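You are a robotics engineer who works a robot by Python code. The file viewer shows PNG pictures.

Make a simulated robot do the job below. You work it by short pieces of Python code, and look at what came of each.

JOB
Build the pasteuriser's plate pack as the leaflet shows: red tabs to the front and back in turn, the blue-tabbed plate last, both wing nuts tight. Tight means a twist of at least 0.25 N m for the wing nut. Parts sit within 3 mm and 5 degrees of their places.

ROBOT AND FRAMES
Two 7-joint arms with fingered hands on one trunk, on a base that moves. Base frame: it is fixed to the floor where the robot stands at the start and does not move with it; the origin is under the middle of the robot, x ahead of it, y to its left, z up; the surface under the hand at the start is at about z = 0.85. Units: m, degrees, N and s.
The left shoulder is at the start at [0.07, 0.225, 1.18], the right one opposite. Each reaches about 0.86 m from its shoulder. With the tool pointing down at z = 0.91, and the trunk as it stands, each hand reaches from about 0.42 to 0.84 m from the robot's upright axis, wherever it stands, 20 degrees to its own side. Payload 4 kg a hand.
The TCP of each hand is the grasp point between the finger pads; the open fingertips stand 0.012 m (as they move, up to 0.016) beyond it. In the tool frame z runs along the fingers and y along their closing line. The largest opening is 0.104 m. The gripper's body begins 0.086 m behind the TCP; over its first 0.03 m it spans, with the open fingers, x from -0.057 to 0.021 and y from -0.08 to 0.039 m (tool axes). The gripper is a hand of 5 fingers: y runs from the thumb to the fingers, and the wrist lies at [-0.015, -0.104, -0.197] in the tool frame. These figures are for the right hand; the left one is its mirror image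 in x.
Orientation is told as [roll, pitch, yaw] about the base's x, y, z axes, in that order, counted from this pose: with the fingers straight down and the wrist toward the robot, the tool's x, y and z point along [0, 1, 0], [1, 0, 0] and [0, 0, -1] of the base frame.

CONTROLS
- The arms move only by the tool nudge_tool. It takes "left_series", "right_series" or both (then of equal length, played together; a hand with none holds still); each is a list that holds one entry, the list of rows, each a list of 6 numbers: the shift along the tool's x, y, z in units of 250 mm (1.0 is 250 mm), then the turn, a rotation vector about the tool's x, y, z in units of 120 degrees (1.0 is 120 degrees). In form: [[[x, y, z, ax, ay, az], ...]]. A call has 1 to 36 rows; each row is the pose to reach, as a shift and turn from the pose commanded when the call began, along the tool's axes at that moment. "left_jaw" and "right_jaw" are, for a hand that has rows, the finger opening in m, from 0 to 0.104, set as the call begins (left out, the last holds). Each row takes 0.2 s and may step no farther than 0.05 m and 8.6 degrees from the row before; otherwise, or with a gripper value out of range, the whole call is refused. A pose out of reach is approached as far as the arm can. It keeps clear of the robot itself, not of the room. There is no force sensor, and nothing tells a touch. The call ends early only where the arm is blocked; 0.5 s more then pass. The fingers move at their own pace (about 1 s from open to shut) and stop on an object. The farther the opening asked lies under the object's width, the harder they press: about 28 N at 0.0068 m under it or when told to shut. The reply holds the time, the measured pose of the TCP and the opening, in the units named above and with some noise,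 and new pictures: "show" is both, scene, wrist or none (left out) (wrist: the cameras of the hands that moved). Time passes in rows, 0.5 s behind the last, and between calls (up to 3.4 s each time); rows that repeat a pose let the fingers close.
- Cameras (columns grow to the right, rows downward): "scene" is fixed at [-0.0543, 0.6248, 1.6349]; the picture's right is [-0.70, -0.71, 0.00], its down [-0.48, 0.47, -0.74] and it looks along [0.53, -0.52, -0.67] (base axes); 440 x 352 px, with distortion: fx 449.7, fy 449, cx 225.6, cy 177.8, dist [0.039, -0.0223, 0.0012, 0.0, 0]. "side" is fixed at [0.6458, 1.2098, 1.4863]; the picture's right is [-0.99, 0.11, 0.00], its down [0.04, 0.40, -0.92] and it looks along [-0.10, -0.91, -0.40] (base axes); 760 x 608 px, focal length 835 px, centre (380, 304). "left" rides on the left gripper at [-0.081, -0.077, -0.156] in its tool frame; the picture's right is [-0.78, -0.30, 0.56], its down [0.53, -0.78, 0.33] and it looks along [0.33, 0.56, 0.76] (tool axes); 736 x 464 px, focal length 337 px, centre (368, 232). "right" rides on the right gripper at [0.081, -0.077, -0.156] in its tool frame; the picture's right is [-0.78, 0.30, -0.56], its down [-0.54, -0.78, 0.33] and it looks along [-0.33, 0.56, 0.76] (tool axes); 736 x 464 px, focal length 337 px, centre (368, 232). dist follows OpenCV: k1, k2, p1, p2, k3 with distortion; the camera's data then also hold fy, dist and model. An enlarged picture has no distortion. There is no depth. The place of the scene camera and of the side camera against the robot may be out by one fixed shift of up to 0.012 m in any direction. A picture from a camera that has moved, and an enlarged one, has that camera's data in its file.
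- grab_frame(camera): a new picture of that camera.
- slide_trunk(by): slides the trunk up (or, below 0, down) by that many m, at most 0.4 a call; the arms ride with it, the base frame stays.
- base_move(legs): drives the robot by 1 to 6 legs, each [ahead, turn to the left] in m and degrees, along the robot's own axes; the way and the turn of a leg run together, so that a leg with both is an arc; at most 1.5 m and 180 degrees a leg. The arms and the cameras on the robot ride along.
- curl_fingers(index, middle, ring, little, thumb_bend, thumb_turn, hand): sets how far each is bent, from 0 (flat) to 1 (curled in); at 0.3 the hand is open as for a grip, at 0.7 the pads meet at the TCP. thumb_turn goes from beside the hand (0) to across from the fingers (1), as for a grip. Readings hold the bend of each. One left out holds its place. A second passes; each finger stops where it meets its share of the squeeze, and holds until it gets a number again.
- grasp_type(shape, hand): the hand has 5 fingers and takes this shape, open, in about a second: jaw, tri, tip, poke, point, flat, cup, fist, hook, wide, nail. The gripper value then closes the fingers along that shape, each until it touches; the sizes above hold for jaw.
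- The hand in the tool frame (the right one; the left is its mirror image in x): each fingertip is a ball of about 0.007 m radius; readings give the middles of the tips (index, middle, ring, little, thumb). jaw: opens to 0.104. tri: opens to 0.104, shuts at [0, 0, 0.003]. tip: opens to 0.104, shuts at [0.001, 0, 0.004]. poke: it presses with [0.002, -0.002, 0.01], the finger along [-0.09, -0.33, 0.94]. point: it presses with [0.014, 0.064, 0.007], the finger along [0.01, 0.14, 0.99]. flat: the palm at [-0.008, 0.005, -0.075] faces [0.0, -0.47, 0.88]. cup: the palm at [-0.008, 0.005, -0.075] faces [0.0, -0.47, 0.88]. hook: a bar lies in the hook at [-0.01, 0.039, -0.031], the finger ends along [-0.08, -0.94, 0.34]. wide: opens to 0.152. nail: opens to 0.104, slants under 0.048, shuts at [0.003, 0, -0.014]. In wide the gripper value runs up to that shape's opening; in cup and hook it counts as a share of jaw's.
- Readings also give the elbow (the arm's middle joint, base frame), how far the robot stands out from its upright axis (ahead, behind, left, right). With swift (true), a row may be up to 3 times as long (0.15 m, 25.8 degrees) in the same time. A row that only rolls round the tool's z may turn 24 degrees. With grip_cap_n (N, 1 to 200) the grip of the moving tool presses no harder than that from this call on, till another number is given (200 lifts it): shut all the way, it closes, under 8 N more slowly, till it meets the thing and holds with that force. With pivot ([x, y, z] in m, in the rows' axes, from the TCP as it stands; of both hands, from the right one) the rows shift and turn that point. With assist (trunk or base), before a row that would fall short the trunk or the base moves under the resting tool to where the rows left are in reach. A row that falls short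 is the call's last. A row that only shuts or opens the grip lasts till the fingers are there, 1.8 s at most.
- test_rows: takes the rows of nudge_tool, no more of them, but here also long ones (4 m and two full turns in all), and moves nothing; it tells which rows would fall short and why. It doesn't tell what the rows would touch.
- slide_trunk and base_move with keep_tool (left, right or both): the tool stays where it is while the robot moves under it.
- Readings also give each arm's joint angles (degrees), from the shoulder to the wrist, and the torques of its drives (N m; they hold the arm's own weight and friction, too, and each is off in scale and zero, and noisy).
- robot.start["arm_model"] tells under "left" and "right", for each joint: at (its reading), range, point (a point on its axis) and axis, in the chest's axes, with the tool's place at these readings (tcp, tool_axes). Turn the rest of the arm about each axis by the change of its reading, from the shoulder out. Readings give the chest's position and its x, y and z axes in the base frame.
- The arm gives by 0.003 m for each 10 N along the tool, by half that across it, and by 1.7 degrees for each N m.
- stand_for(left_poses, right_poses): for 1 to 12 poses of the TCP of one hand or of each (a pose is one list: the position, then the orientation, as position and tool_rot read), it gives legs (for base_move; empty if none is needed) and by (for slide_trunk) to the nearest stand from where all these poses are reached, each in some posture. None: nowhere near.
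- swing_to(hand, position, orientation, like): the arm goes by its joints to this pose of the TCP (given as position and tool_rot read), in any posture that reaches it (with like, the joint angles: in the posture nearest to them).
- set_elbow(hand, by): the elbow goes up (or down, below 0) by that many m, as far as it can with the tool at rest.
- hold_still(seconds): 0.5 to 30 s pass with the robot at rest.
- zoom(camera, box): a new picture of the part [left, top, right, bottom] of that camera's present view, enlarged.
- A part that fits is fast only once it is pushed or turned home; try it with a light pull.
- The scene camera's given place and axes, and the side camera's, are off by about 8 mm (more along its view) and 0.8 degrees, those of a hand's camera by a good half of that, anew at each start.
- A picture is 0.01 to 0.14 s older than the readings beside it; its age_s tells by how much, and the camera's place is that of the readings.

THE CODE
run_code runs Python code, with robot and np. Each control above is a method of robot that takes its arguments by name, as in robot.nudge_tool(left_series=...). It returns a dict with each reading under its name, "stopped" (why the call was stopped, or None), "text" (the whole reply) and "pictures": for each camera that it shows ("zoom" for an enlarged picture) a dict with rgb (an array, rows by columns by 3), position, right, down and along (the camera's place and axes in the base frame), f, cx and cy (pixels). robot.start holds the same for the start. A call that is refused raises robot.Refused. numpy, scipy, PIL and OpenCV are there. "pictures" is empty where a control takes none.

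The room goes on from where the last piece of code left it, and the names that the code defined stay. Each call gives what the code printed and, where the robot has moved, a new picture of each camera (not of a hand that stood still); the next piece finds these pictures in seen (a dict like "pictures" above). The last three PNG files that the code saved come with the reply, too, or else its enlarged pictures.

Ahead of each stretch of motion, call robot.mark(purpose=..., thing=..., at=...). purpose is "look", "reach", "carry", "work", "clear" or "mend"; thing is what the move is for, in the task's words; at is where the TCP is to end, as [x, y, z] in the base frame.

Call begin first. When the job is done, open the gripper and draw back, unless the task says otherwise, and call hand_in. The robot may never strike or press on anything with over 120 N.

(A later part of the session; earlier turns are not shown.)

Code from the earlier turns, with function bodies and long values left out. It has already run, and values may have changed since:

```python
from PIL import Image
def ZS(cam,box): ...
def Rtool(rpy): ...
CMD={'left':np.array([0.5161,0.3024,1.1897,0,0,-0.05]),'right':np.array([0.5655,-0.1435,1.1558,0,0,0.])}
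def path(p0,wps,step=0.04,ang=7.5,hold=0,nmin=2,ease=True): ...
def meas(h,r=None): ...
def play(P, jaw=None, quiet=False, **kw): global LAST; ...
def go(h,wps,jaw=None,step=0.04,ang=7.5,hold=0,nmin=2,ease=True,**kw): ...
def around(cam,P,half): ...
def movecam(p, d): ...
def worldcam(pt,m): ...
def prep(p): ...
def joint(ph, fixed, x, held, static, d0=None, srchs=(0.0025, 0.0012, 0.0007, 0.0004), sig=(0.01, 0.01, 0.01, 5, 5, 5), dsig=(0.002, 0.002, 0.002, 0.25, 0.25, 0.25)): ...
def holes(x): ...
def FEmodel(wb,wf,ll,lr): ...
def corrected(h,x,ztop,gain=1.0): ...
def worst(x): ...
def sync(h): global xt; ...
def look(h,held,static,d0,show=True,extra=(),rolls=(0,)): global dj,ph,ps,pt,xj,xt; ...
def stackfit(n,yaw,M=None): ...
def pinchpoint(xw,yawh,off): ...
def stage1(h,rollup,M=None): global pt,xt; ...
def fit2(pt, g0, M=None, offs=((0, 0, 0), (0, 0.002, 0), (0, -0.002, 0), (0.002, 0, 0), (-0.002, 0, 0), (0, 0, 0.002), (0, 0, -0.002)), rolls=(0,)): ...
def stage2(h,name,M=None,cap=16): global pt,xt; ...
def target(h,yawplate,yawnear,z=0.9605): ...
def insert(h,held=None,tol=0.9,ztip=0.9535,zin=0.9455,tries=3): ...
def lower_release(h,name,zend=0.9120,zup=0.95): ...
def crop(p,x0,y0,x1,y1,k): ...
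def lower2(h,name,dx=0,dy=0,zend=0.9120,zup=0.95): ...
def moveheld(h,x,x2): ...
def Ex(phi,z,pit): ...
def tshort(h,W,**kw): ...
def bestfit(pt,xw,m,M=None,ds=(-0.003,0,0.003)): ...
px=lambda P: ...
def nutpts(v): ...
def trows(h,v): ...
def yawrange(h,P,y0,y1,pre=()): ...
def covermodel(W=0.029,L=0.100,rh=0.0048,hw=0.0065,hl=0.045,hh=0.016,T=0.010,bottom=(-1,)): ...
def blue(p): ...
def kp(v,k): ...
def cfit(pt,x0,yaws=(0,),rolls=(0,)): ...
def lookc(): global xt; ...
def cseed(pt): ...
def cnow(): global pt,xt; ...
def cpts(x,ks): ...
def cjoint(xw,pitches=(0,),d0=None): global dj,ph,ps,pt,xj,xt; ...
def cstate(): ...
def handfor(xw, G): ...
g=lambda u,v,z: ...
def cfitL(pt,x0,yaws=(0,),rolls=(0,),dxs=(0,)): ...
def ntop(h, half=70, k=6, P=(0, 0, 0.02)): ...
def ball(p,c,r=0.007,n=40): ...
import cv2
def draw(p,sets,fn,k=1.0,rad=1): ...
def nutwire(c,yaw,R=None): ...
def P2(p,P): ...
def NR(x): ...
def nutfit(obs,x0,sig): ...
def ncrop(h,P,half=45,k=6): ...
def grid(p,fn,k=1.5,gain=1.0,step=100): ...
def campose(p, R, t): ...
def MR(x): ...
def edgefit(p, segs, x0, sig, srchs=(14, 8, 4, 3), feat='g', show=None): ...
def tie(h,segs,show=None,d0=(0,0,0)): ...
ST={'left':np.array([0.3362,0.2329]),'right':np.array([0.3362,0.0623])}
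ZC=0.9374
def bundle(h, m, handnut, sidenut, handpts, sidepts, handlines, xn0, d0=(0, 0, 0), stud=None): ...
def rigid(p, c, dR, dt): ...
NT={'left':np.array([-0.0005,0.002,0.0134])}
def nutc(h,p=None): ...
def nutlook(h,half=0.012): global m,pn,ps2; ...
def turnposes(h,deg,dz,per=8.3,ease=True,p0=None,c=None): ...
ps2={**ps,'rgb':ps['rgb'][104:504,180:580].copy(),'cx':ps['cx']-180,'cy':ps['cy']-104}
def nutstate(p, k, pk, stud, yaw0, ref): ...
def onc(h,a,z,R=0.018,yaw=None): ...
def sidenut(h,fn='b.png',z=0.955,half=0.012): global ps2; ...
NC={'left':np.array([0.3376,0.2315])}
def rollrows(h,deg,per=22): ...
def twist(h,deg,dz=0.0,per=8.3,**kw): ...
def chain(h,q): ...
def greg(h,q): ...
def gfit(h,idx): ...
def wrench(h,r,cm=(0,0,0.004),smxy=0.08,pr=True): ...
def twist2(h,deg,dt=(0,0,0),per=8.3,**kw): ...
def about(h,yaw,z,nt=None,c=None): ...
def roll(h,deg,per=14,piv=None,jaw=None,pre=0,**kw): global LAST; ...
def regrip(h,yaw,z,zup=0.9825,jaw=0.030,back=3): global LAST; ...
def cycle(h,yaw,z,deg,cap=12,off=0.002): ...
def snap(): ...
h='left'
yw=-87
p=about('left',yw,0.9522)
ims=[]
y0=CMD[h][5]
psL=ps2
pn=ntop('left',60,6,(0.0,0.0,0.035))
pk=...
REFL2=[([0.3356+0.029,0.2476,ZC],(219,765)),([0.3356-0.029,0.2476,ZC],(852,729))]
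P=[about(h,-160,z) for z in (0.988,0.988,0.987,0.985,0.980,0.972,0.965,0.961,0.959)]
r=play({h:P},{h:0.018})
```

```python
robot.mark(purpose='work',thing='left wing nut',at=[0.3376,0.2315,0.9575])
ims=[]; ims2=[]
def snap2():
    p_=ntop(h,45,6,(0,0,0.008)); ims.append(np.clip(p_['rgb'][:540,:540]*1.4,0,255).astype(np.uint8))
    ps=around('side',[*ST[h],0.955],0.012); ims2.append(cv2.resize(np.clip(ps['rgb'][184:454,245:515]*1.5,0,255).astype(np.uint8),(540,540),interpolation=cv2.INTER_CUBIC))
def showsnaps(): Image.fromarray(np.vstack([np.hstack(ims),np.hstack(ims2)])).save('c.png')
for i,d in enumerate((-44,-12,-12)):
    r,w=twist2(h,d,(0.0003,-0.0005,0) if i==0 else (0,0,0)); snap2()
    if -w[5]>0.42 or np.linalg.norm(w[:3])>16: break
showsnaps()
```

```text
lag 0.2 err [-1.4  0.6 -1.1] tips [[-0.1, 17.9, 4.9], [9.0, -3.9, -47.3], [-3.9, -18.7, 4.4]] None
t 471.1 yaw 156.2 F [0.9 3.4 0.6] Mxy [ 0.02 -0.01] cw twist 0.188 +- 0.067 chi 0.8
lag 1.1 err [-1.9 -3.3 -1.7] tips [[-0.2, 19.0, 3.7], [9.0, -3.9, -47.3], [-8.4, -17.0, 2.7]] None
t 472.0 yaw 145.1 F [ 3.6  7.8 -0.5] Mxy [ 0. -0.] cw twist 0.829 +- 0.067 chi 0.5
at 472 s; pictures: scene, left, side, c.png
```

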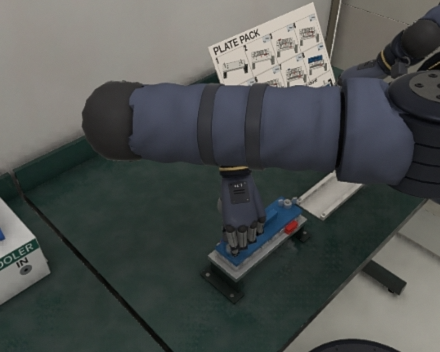

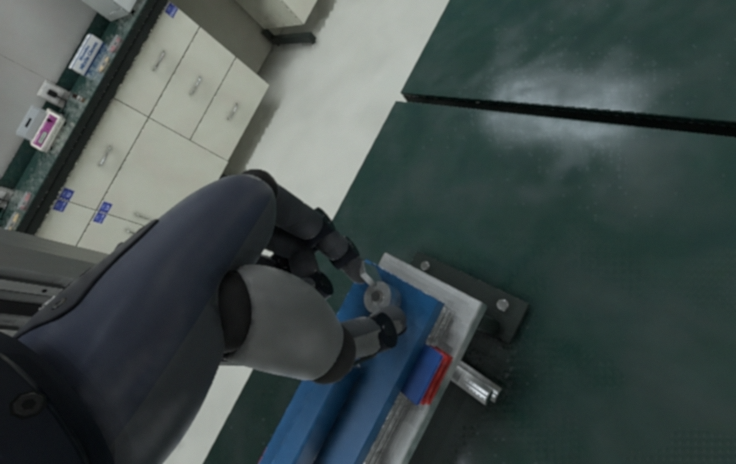

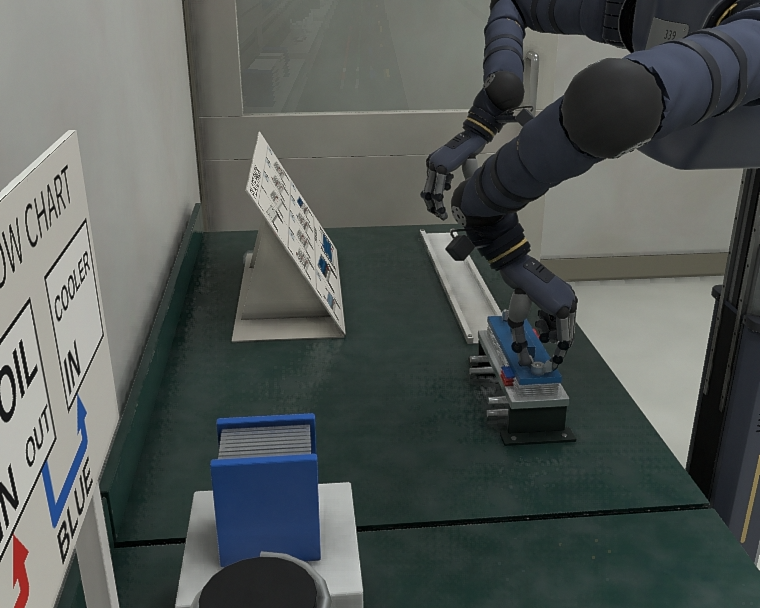

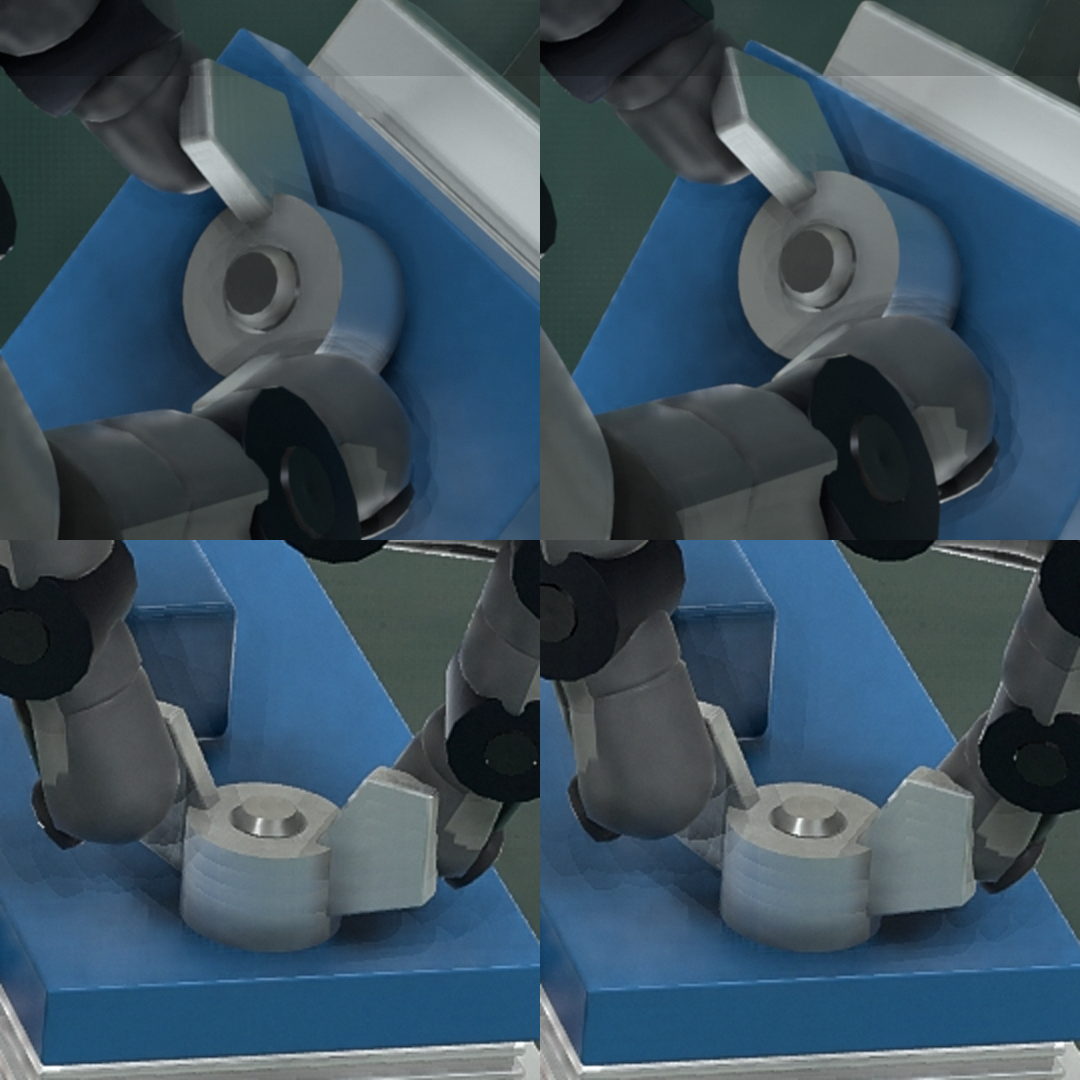

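```python
robot.mark(purpose='clear',thing='left wing nut',at=[0.3376,0.2315,0.985])
p0=CMD[h].copy(); P=[]
for a,z in ((6,0),(14,0),(22,0),(30,0.001),(37,0.006),(44,0.016),(51,0.026)):
    q=p0.copy(); q[5]+=a; q[2]+=z; P.append(q)
r=play({h:P}); wrench(h,r)
sidenut('left','b.png'); psL=ps2
NCR=np.array([0.3376,0.0609])
W=[[*NCR,0.987,0,0,-66],[*NCR,0.959,0,0,-66],[*NCR,0.959,0,0,-150]]
print(tshort('left',W))
```

```text
left t 473.9 at [   0.3382    0.2321    0.9824    0.        0.3    -165.1   ] err mm [ 0.3  1.1 -2.6] deg [ 0.   0.3 -0.1] gap 0.0171 stopped None
   tips [0.0002, 0.0161, 0.0044] [0.0089, -0.0042, -0.0469] [-0.0002, -0.017, 0.0032] q [85.0, 51.0, -116.8, 107.2, 113.3, -75.9, -118.4] chest z 1.3586
   tau [12.75, -0.33, 5.2, 0.96, 0.4, -0.52, -0.01]
t 473.9 yaw -165.1 F [0.4 0.3 2.2] Mxy [-0.01 -0.01] cw twist 0.031 +- 0.066 chi 1.3
every row is in reach
at 474 s; pictures: scene, left, side, b.png
```

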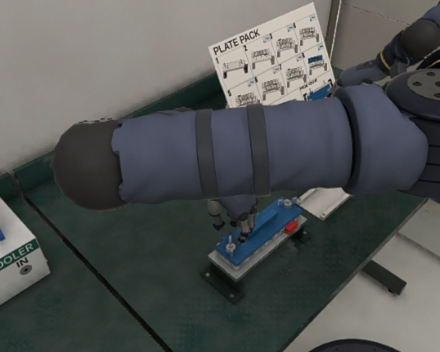

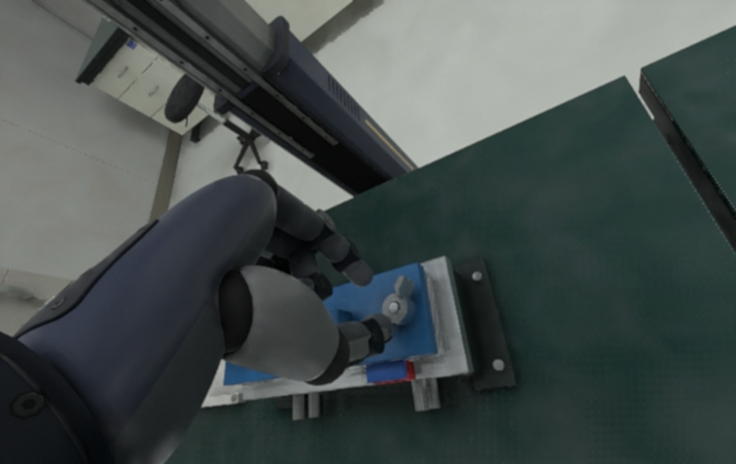

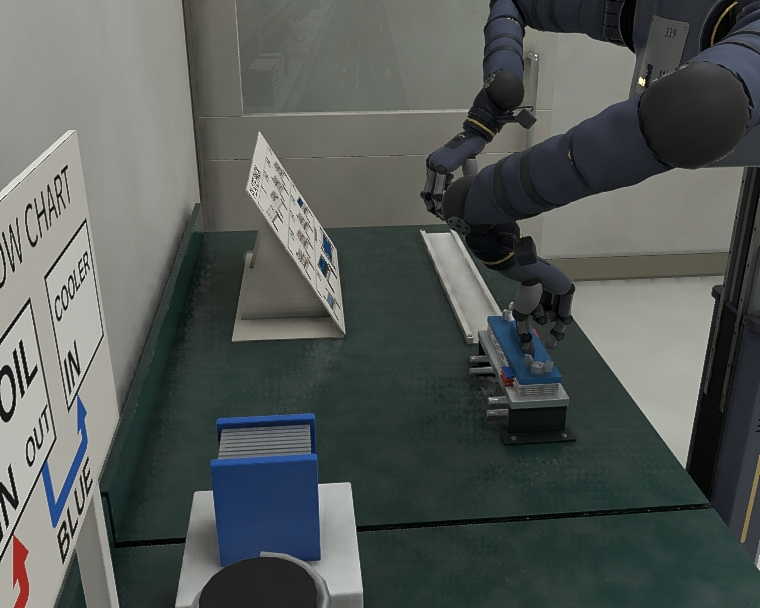

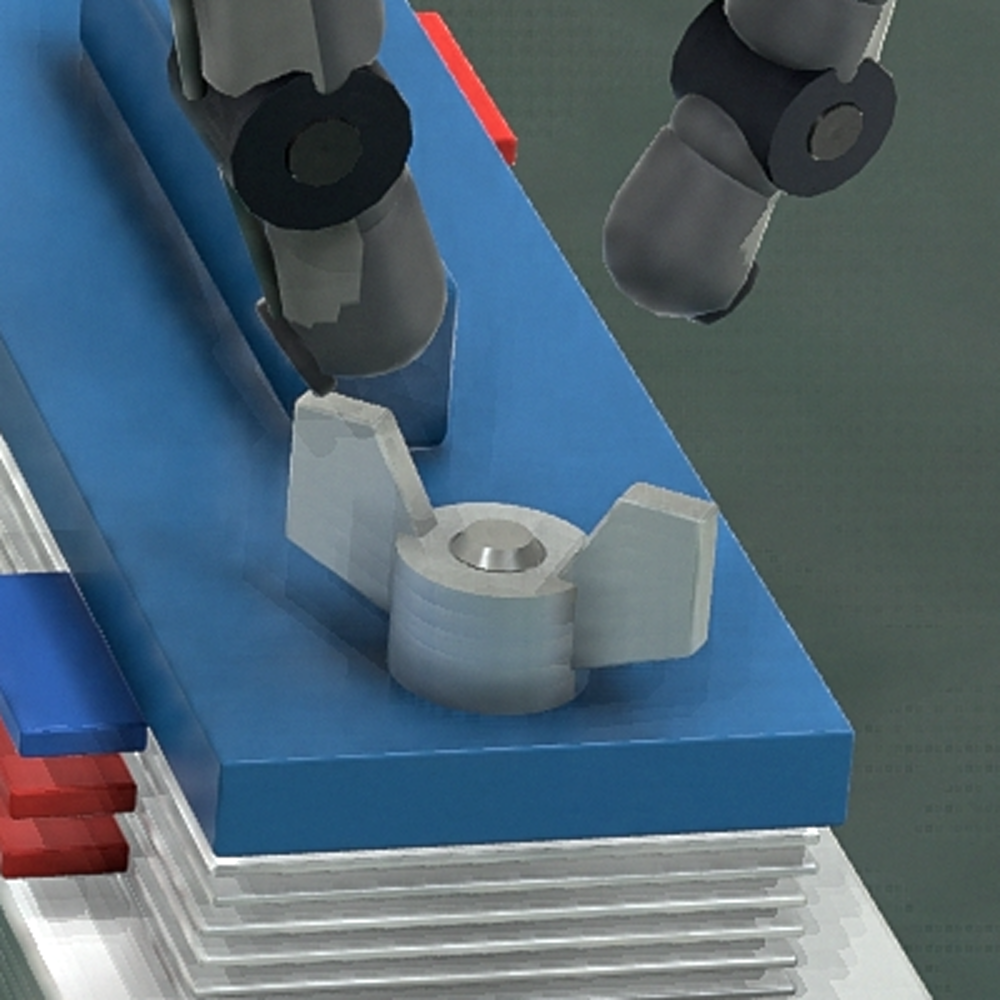

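```python
robot.mark(purpose='reach',thing='right wing nut',at=[0.3376,0.0609,0.9575])
NC['left']=NCR.copy()
r=go(h,[[0.3376,0.16,0.992,0,0,-120],[*NCR,0.987,0,0,-68],[*NCR,0.975,0,0,-68]],step=0.02,ang=8.3); wrench(h,r)
m=meas(h); Rm=Rtool(m[3:])
pn=ntop('left',60,6,(0.0,0.0,0.025)); pw=worldcam(pn,m)
# where the nut would show if it stood at the planned axis (with this camera's known 2.5 mm offset along the tool's x)
draw(pw,[(nutwire(np.r_[NCR,0.938]+Rm@[0.0025,-0.0005,0],56.7),(255,255,0))],'a.png',k=1.5)
```

```text
left t 477.4 at [  0.3361   0.0621   0.9727  -0.1     -0.2    -68.1   ] err mm [-1.5  1.2 -2.3] deg [-0.1 -0.2 -0.1] gap 0.018 stopped None
   tips [0.0002, 0.0161, 0.0044] [0.0091, -0.0041, -0.047] [-0.0002, -0.017, 0.0032] q [67.3, 48.5, -107.2, 128.9, 37.7, -40.3, 29.6] chest z 1.3588
   tau [10.35, 0.67, 4.51, 3.59, -0.48, 0.75, -0.01]
t 477.4 yaw -68.1 F [-0.5  0.4  1.6] Mxy [-0.02 -0.01] cw twist 0.049 +- 0.077 chi 1.8
at 477 s; pictures: scene, left, side, a.png
```

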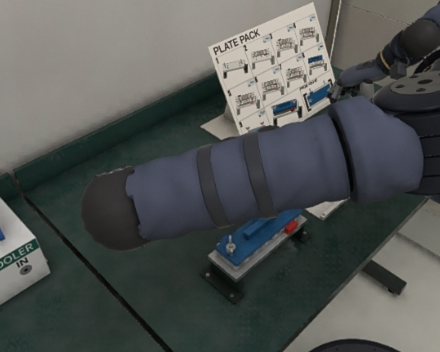

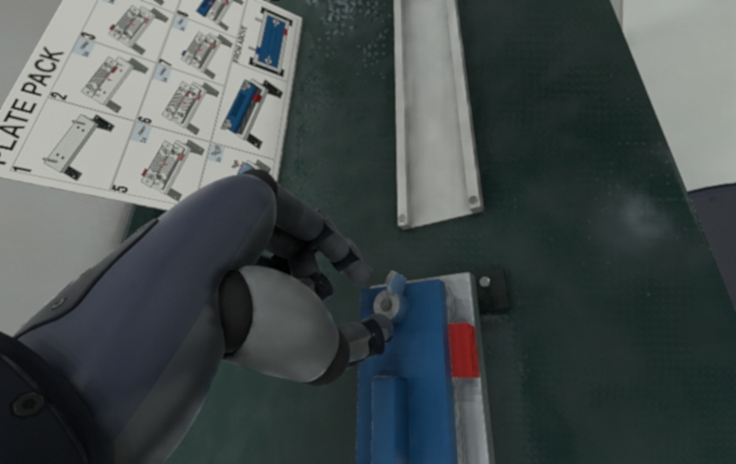

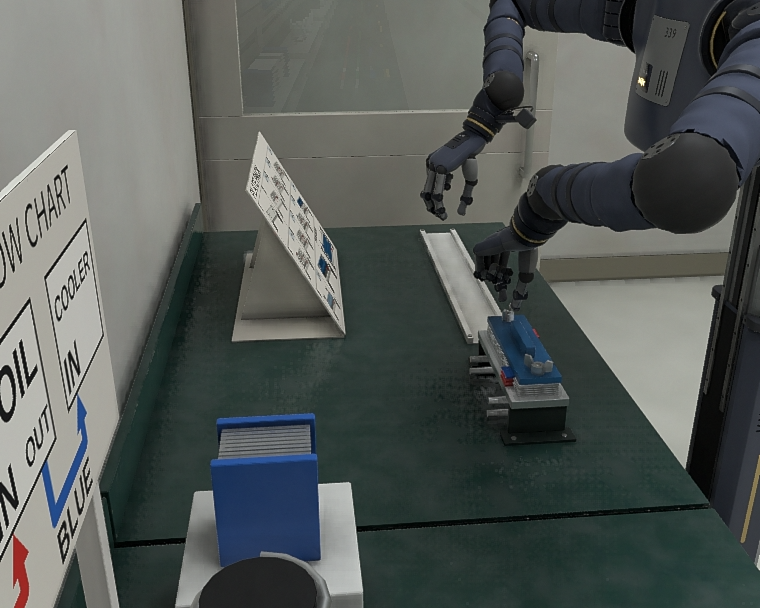

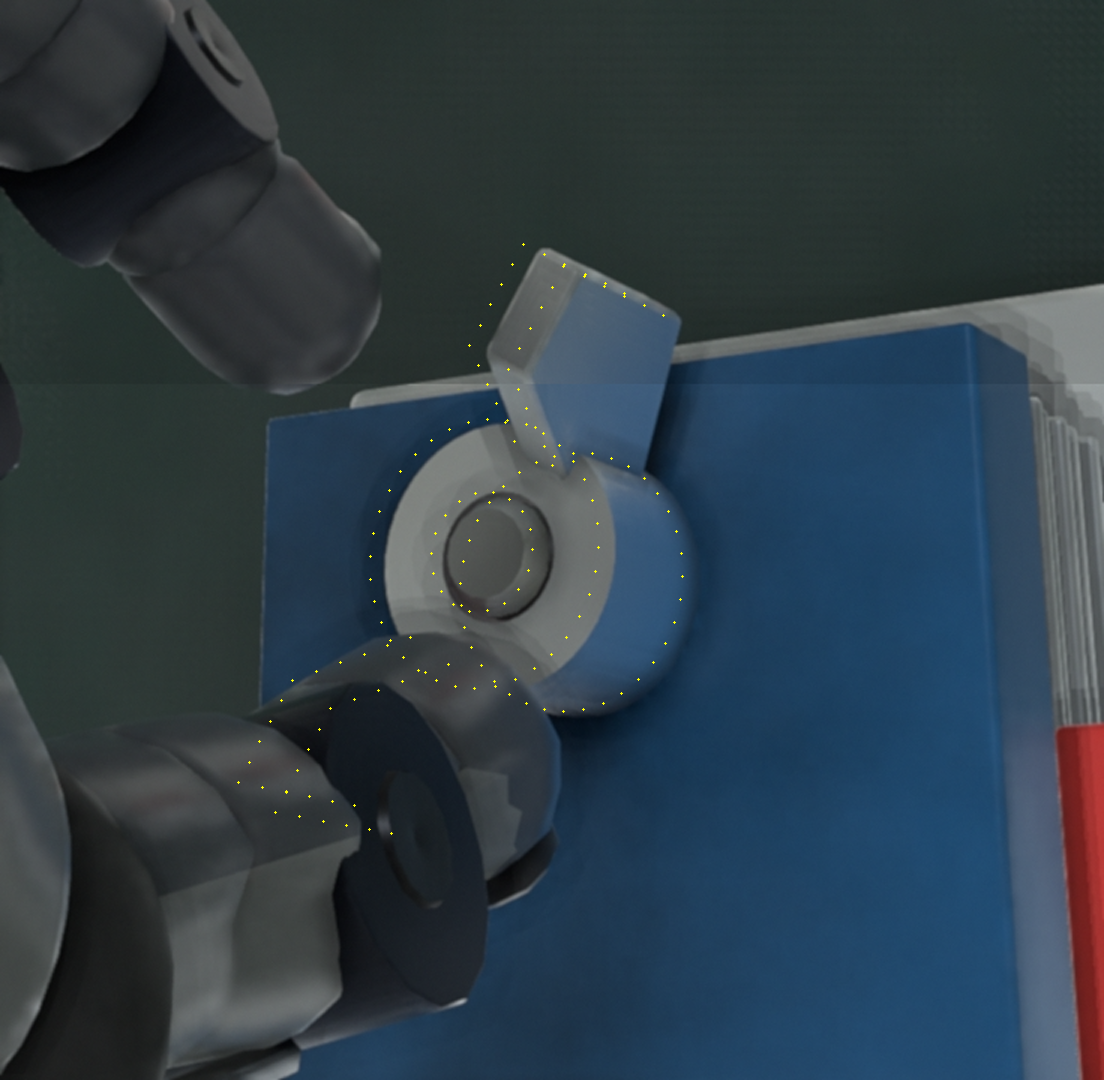

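```python
NC['left']=np.array([0.3372,0.0609])
r=go(h,[about(h,-70,0.9592)],step=0.006); w=wrench(h,r)
robot.mark(purpose='work',thing='right wing nut',at=[0.3372,0.0609,0.9575])
ims=[]; ims2=[]
def snap2(st='right'):
    p_=ntop(h,45,6,(0,0,0.008)); ims.append(np.clip(p_['rgb'][:540,:540]*1.4,0,255).astype(np.uint8))
    ps=around('side',[*ST[st],0.955],0.012); ims2.append(cv2.resize(np.clip(ps['rgb'][184:454,245:515]*1.5,0,255).astype(np.uint8),(540,540),interpolation=cv2.INTER_CUBIC))
snap2()
if np.linalg.norm(w[:3])<5:
    for i,d in enumerate((-37,-8,-8)):
        r,w=twist2(h,d); snap2()
        if -w[5]>0.5 or np.linalg.norm(w[:3])>16: break
showsnaps()
```

```text
left t 478.8 at [  0.3378   0.0607   0.9569   0.       0.     -70.    ] err mm [ 0.6 -0.2 -2.3] deg [0. 0. 0.] gap 0.018 stopped None
   tips [0.0002, 0.0161, 0.0044] [0.0091, -0.0041, -0.047] [-0.0002, -0.017, 0.0032] q [67.8, 47.5, -109.9, 126.5, 37.3, -37.2, 28.4] chest z 1.3579
   tau [10.07, -0.13, 4.84, 3.21, -0.52, 0.53, 0.05]
t 478.8 yaw -70.0 F [ 0.3 -0.6 -0.3] Mxy [ 0.02 -0.02] cw twist -0.063 +- 0.077 chi 1.7
lag 0.2 err [ 1.   0.7 -1.7] tips [[0.2, 17.8, 3.7], [9.1, -4.1, -47.0], [-3.3, -17.9, 2.7]] None
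t 480.5 yaw -106.8 F [-2.6  0.2 -0.8] Mxy [-0.02 -0.01] cw twist 0.175 +- 0.078 chi 1.5
lag 0.9 err [ 3.3 -2.1 -3.1] tips [[0.8, 17.5, 4.1], [7.8, -4.4, -52.0], [-7.8, -13.4, 2.3]] None
t 481.2 yaw -114.1 F [-6.   0.8  0.1] Mxy [-0. -0.] cw twist 0.383 +- 0.074 chi 1.1
lag 0.9 err [ 3.3 -1.2 -1.5] tips [[0.8, 17.5, 4.1], [7.7, -3.4, -56.9], [-10.2, -12.7, 2.3]] None
t 481.9 yaw -122.1 F [-6.6  3.5  1.2] Mxy [ 0.01 -0.01] cw twist 0.451 +- 0.072 chi 0.9
at 482 s; pictures: scene, left, side
```

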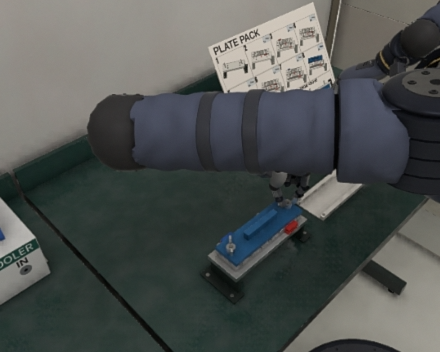

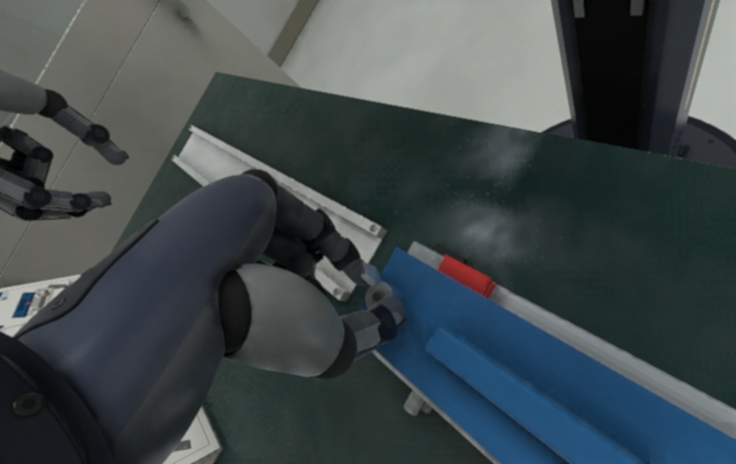

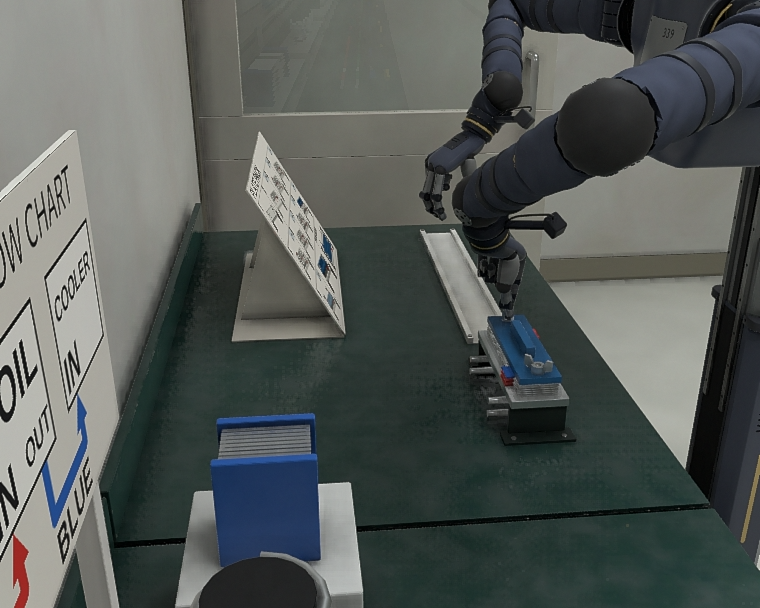

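```python
Image.fromarray(np.vstack([np.hstack(ims[:2]),np.hstack(ims2[:2])])).save('a.png')
Image.fromarray(np.vstack([np.hstack(ims[2:]),np.hstack(ims2[2:])])).save('b.png')
```

```text
at 482 s; pictures: a.png, b.png
```

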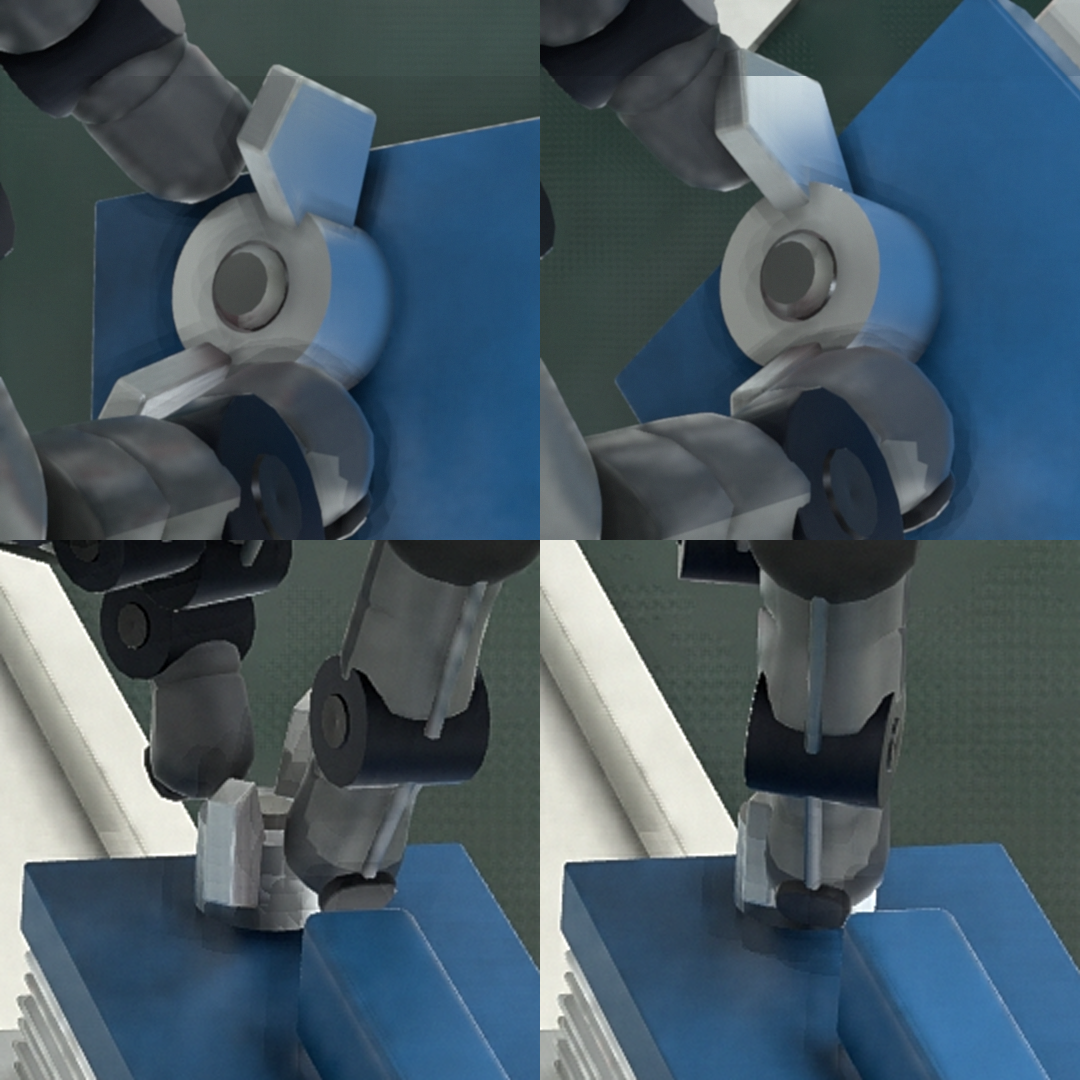

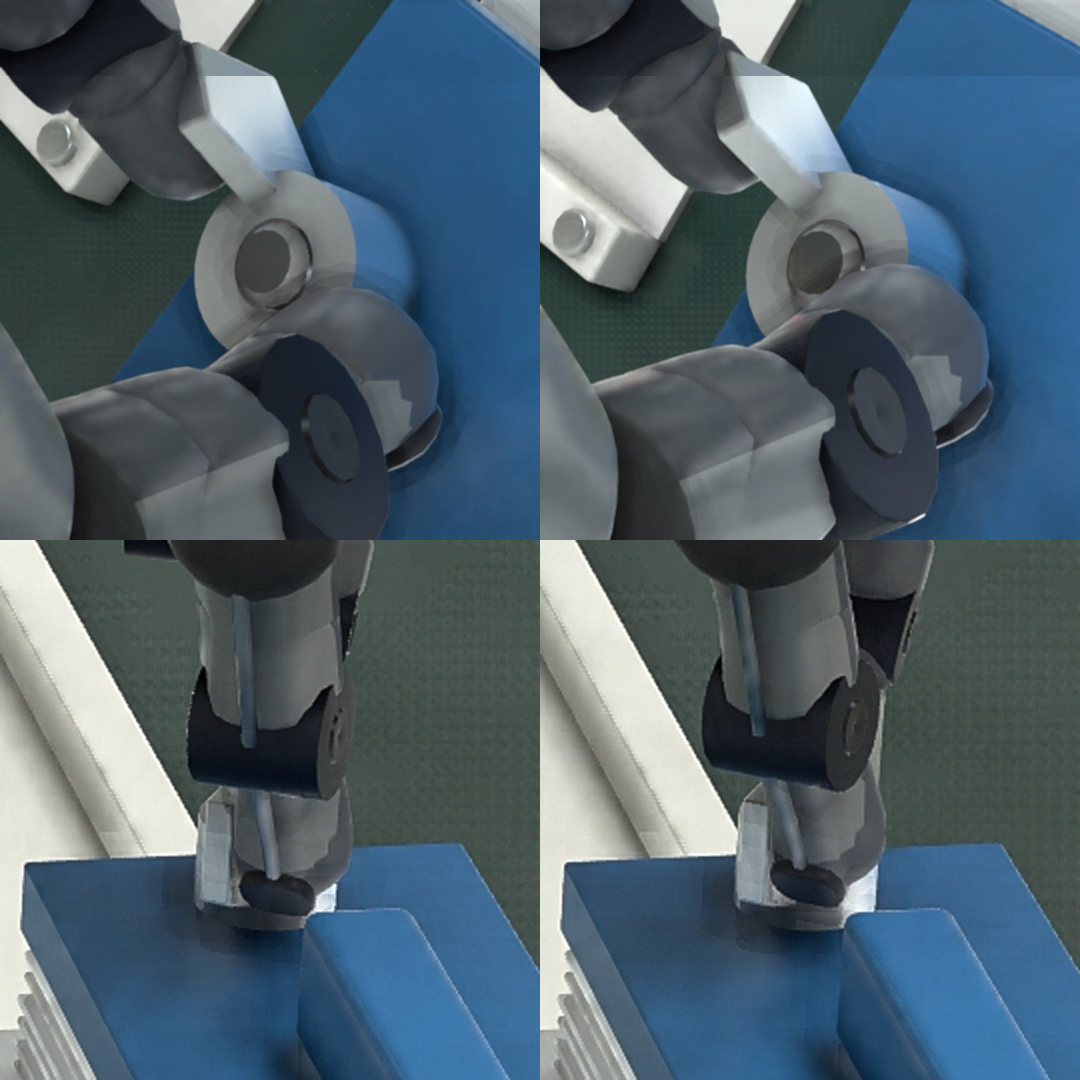

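```python
robot.mark(purpose='clear',thing='right wing nut',at=[0.30,0.36,1.06])
p0=CMD[h].copy(); P=[]
for a,z in ((6,0),(14,0),(22,0),(30,0.001),(37,0.006),(43,0.016),(48,0.028),(52,0.042)):
    q=p0.copy(); q[5]+=a; q[2]+=z; P.append(q)
r=play({h:P},{h:0.024})
WL=[[0.33,0.16,1.04,0,0,-60],[0.30,0.38,1.06,0,0,-45]]
WR=[[0.36,-0.26,1.06,0,0,15]]
a,b=tshort('left',WL),tshort('right',WR); print(a,'|',b)
if a==b=='every row is in reach':
    PL=list(path(CMD['left'],WL,step=0.035)); PR=list(path(CMD['right'],WR,step=0.02)); PR=PR+[PR[-1]]*(len(PL)-len(PR))
    r=play({'left':PL,'right':PR},{'left':0.08,'right':0.08})
sidenut('right','a.png',0.962); psR=ps2
grid(around('side',[0.336,0.17,0.915],0.075),'b.png',1.6,1.4)
grid(around('scene',[0.336,0.15,0.92],0.12),'c.png',2,1.4)
```

```text
left t 483.9 at [  0.3375   0.0616   0.9996   0.      -0.1    -71.    ] err mm [ 0.3  0.7 -1.6] deg [ 0.  -0.1  0. ] gap 0.0243 stopped None
   tips [0.0002, 0.0191, 0.0035] [0.0087, -0.0042, -0.0468] [-0.0001, -0.0203, 0.0025] q [72.7, 49.2, -107.7, 131.1, 44.9, -40.4, 25.2] chest z 1.3587
   tau [10.83, 0.61, 4.68, 3.13, -0.4, 0.62, -0.03]
every row is in reach | right hand would fall short: row 2 (row 2: joint 4 at its end (1 is at the shoulder); short by 0.018 m and 1.0 degrees; the last pose is in reach with the trunk moved by 0.05 m; with assist the robot looks for a place from which the rows are in reach)
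at 484 s; pictures: scene, left, side, a.png, b.png, c.png
```

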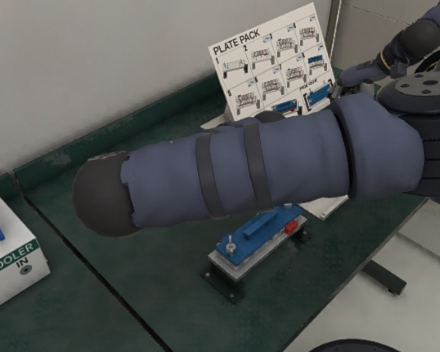

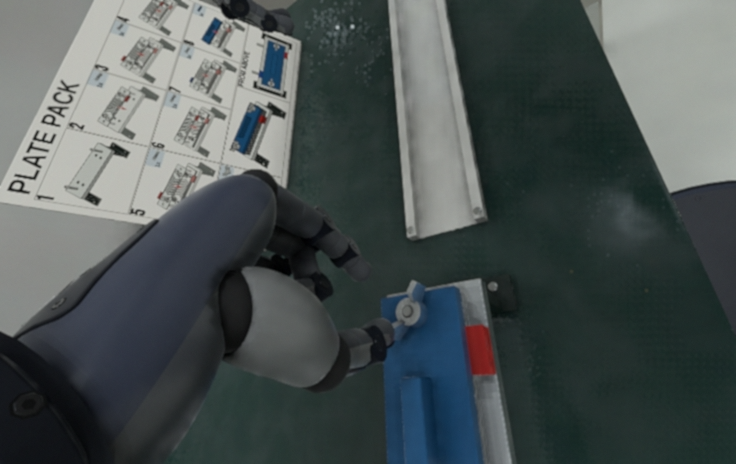

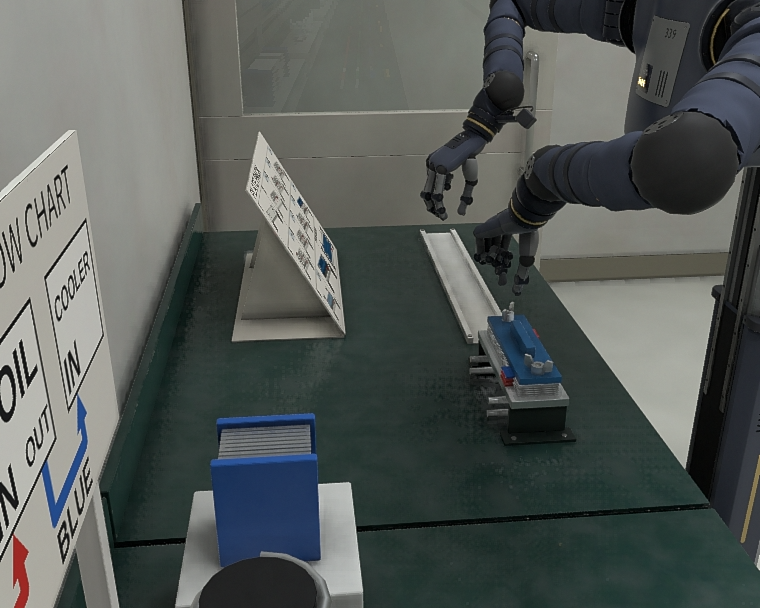

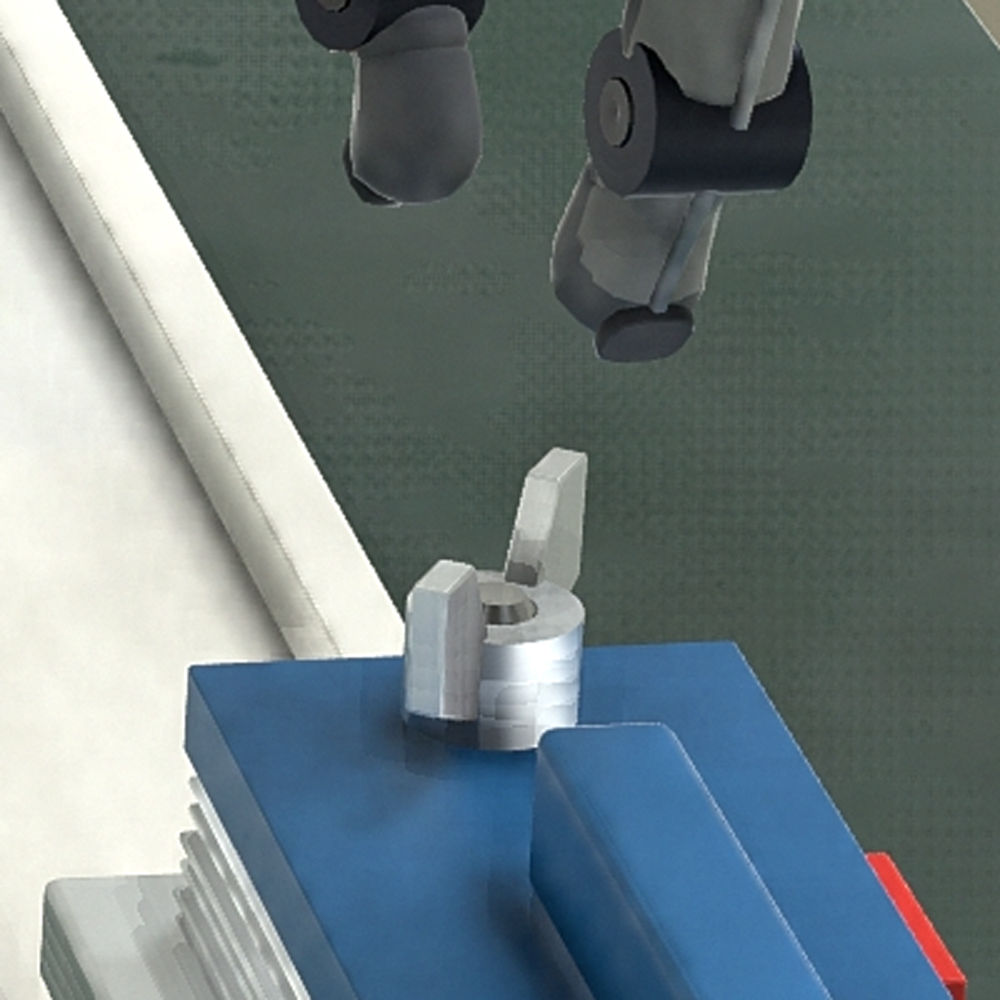

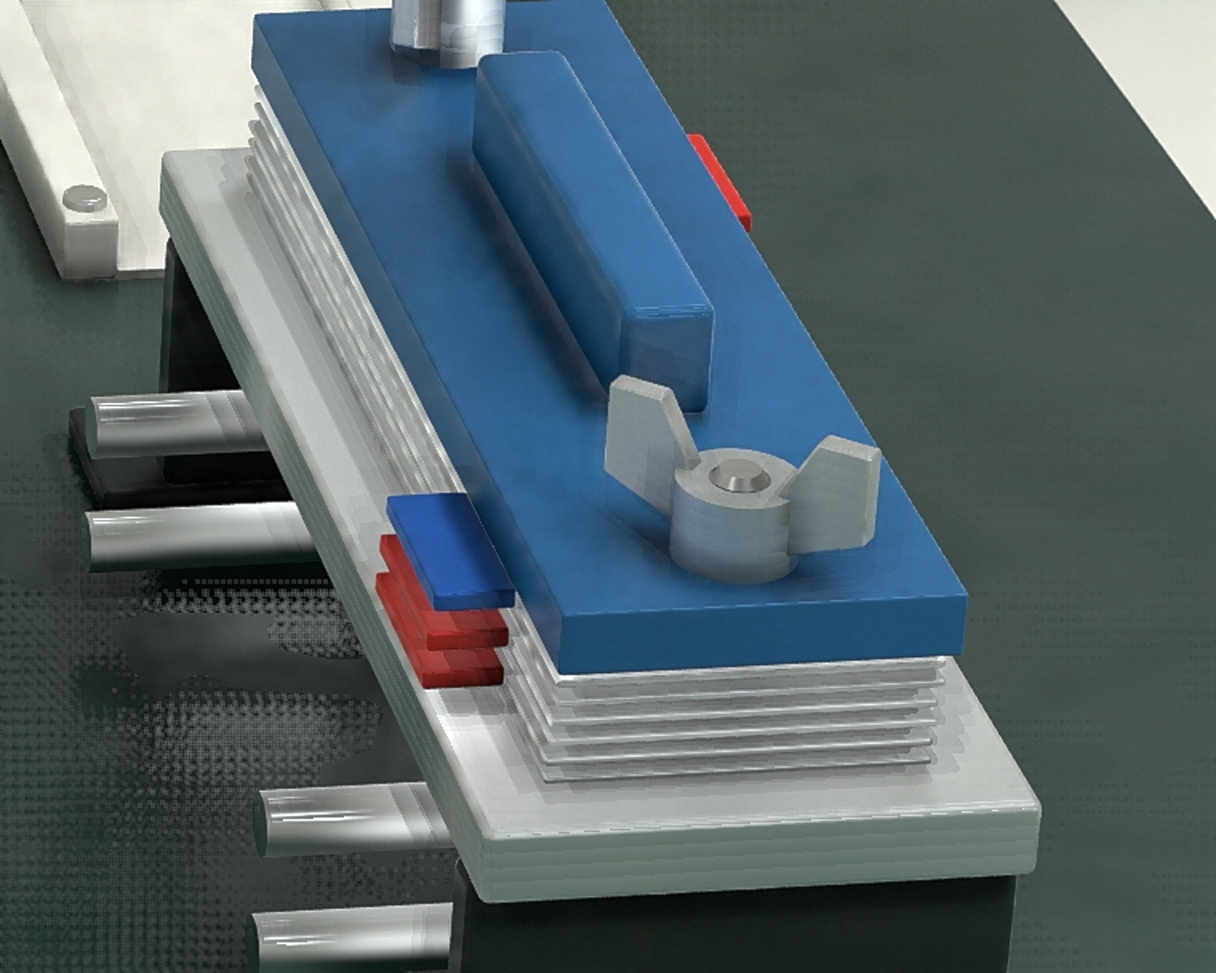

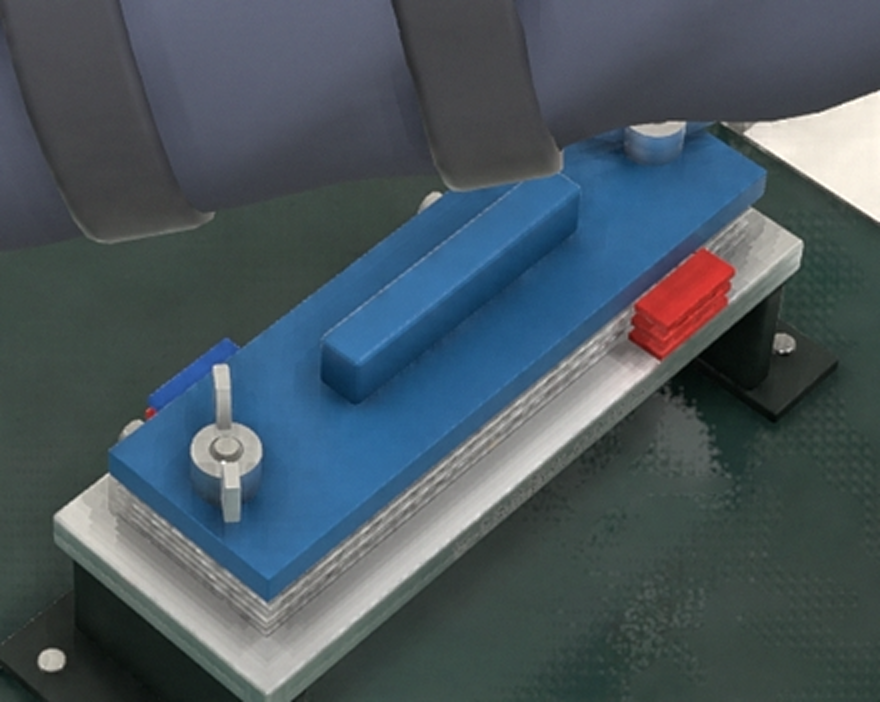

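```python
r=go('left',WL,jaw=0.08,step=0.035)
grid(around('side',[0.336,0.15,0.92],0.10),'a.png',1.4,1.4)
Image.fromarray(ZS('scene',[200,0,350,160])['rgb']).resize((880,940),Image.LANCZOS).save('b.png')
grid(around('scene',[0.336,0.15,0.92],0.14),'c.png',2,1.4)
```

```text
left t 486.7 at [  0.2994   0.3804   1.0573  -0.1     -0.4    -45.    ] err mm [-0.6  0.4 -2.7] deg [-0.1 -0.4  0. ] gap 0.0823 stopped None
   tips [-0.0002, 0.0468, 0.0043] [0.0087, -0.0042, -0.0468] [0.0001, -0.0478, 0.0031] q [82.8, 113.9, -107.6, 129.4, 103.2, -38.7, -44.0] chest z 1.3591
   tau [0.27, 0.41, 5.25, 0.89, 0.03, 0.41, 0.07]
at 487 s; pictures: scene, left, side, a.png, b.png, c.png
```

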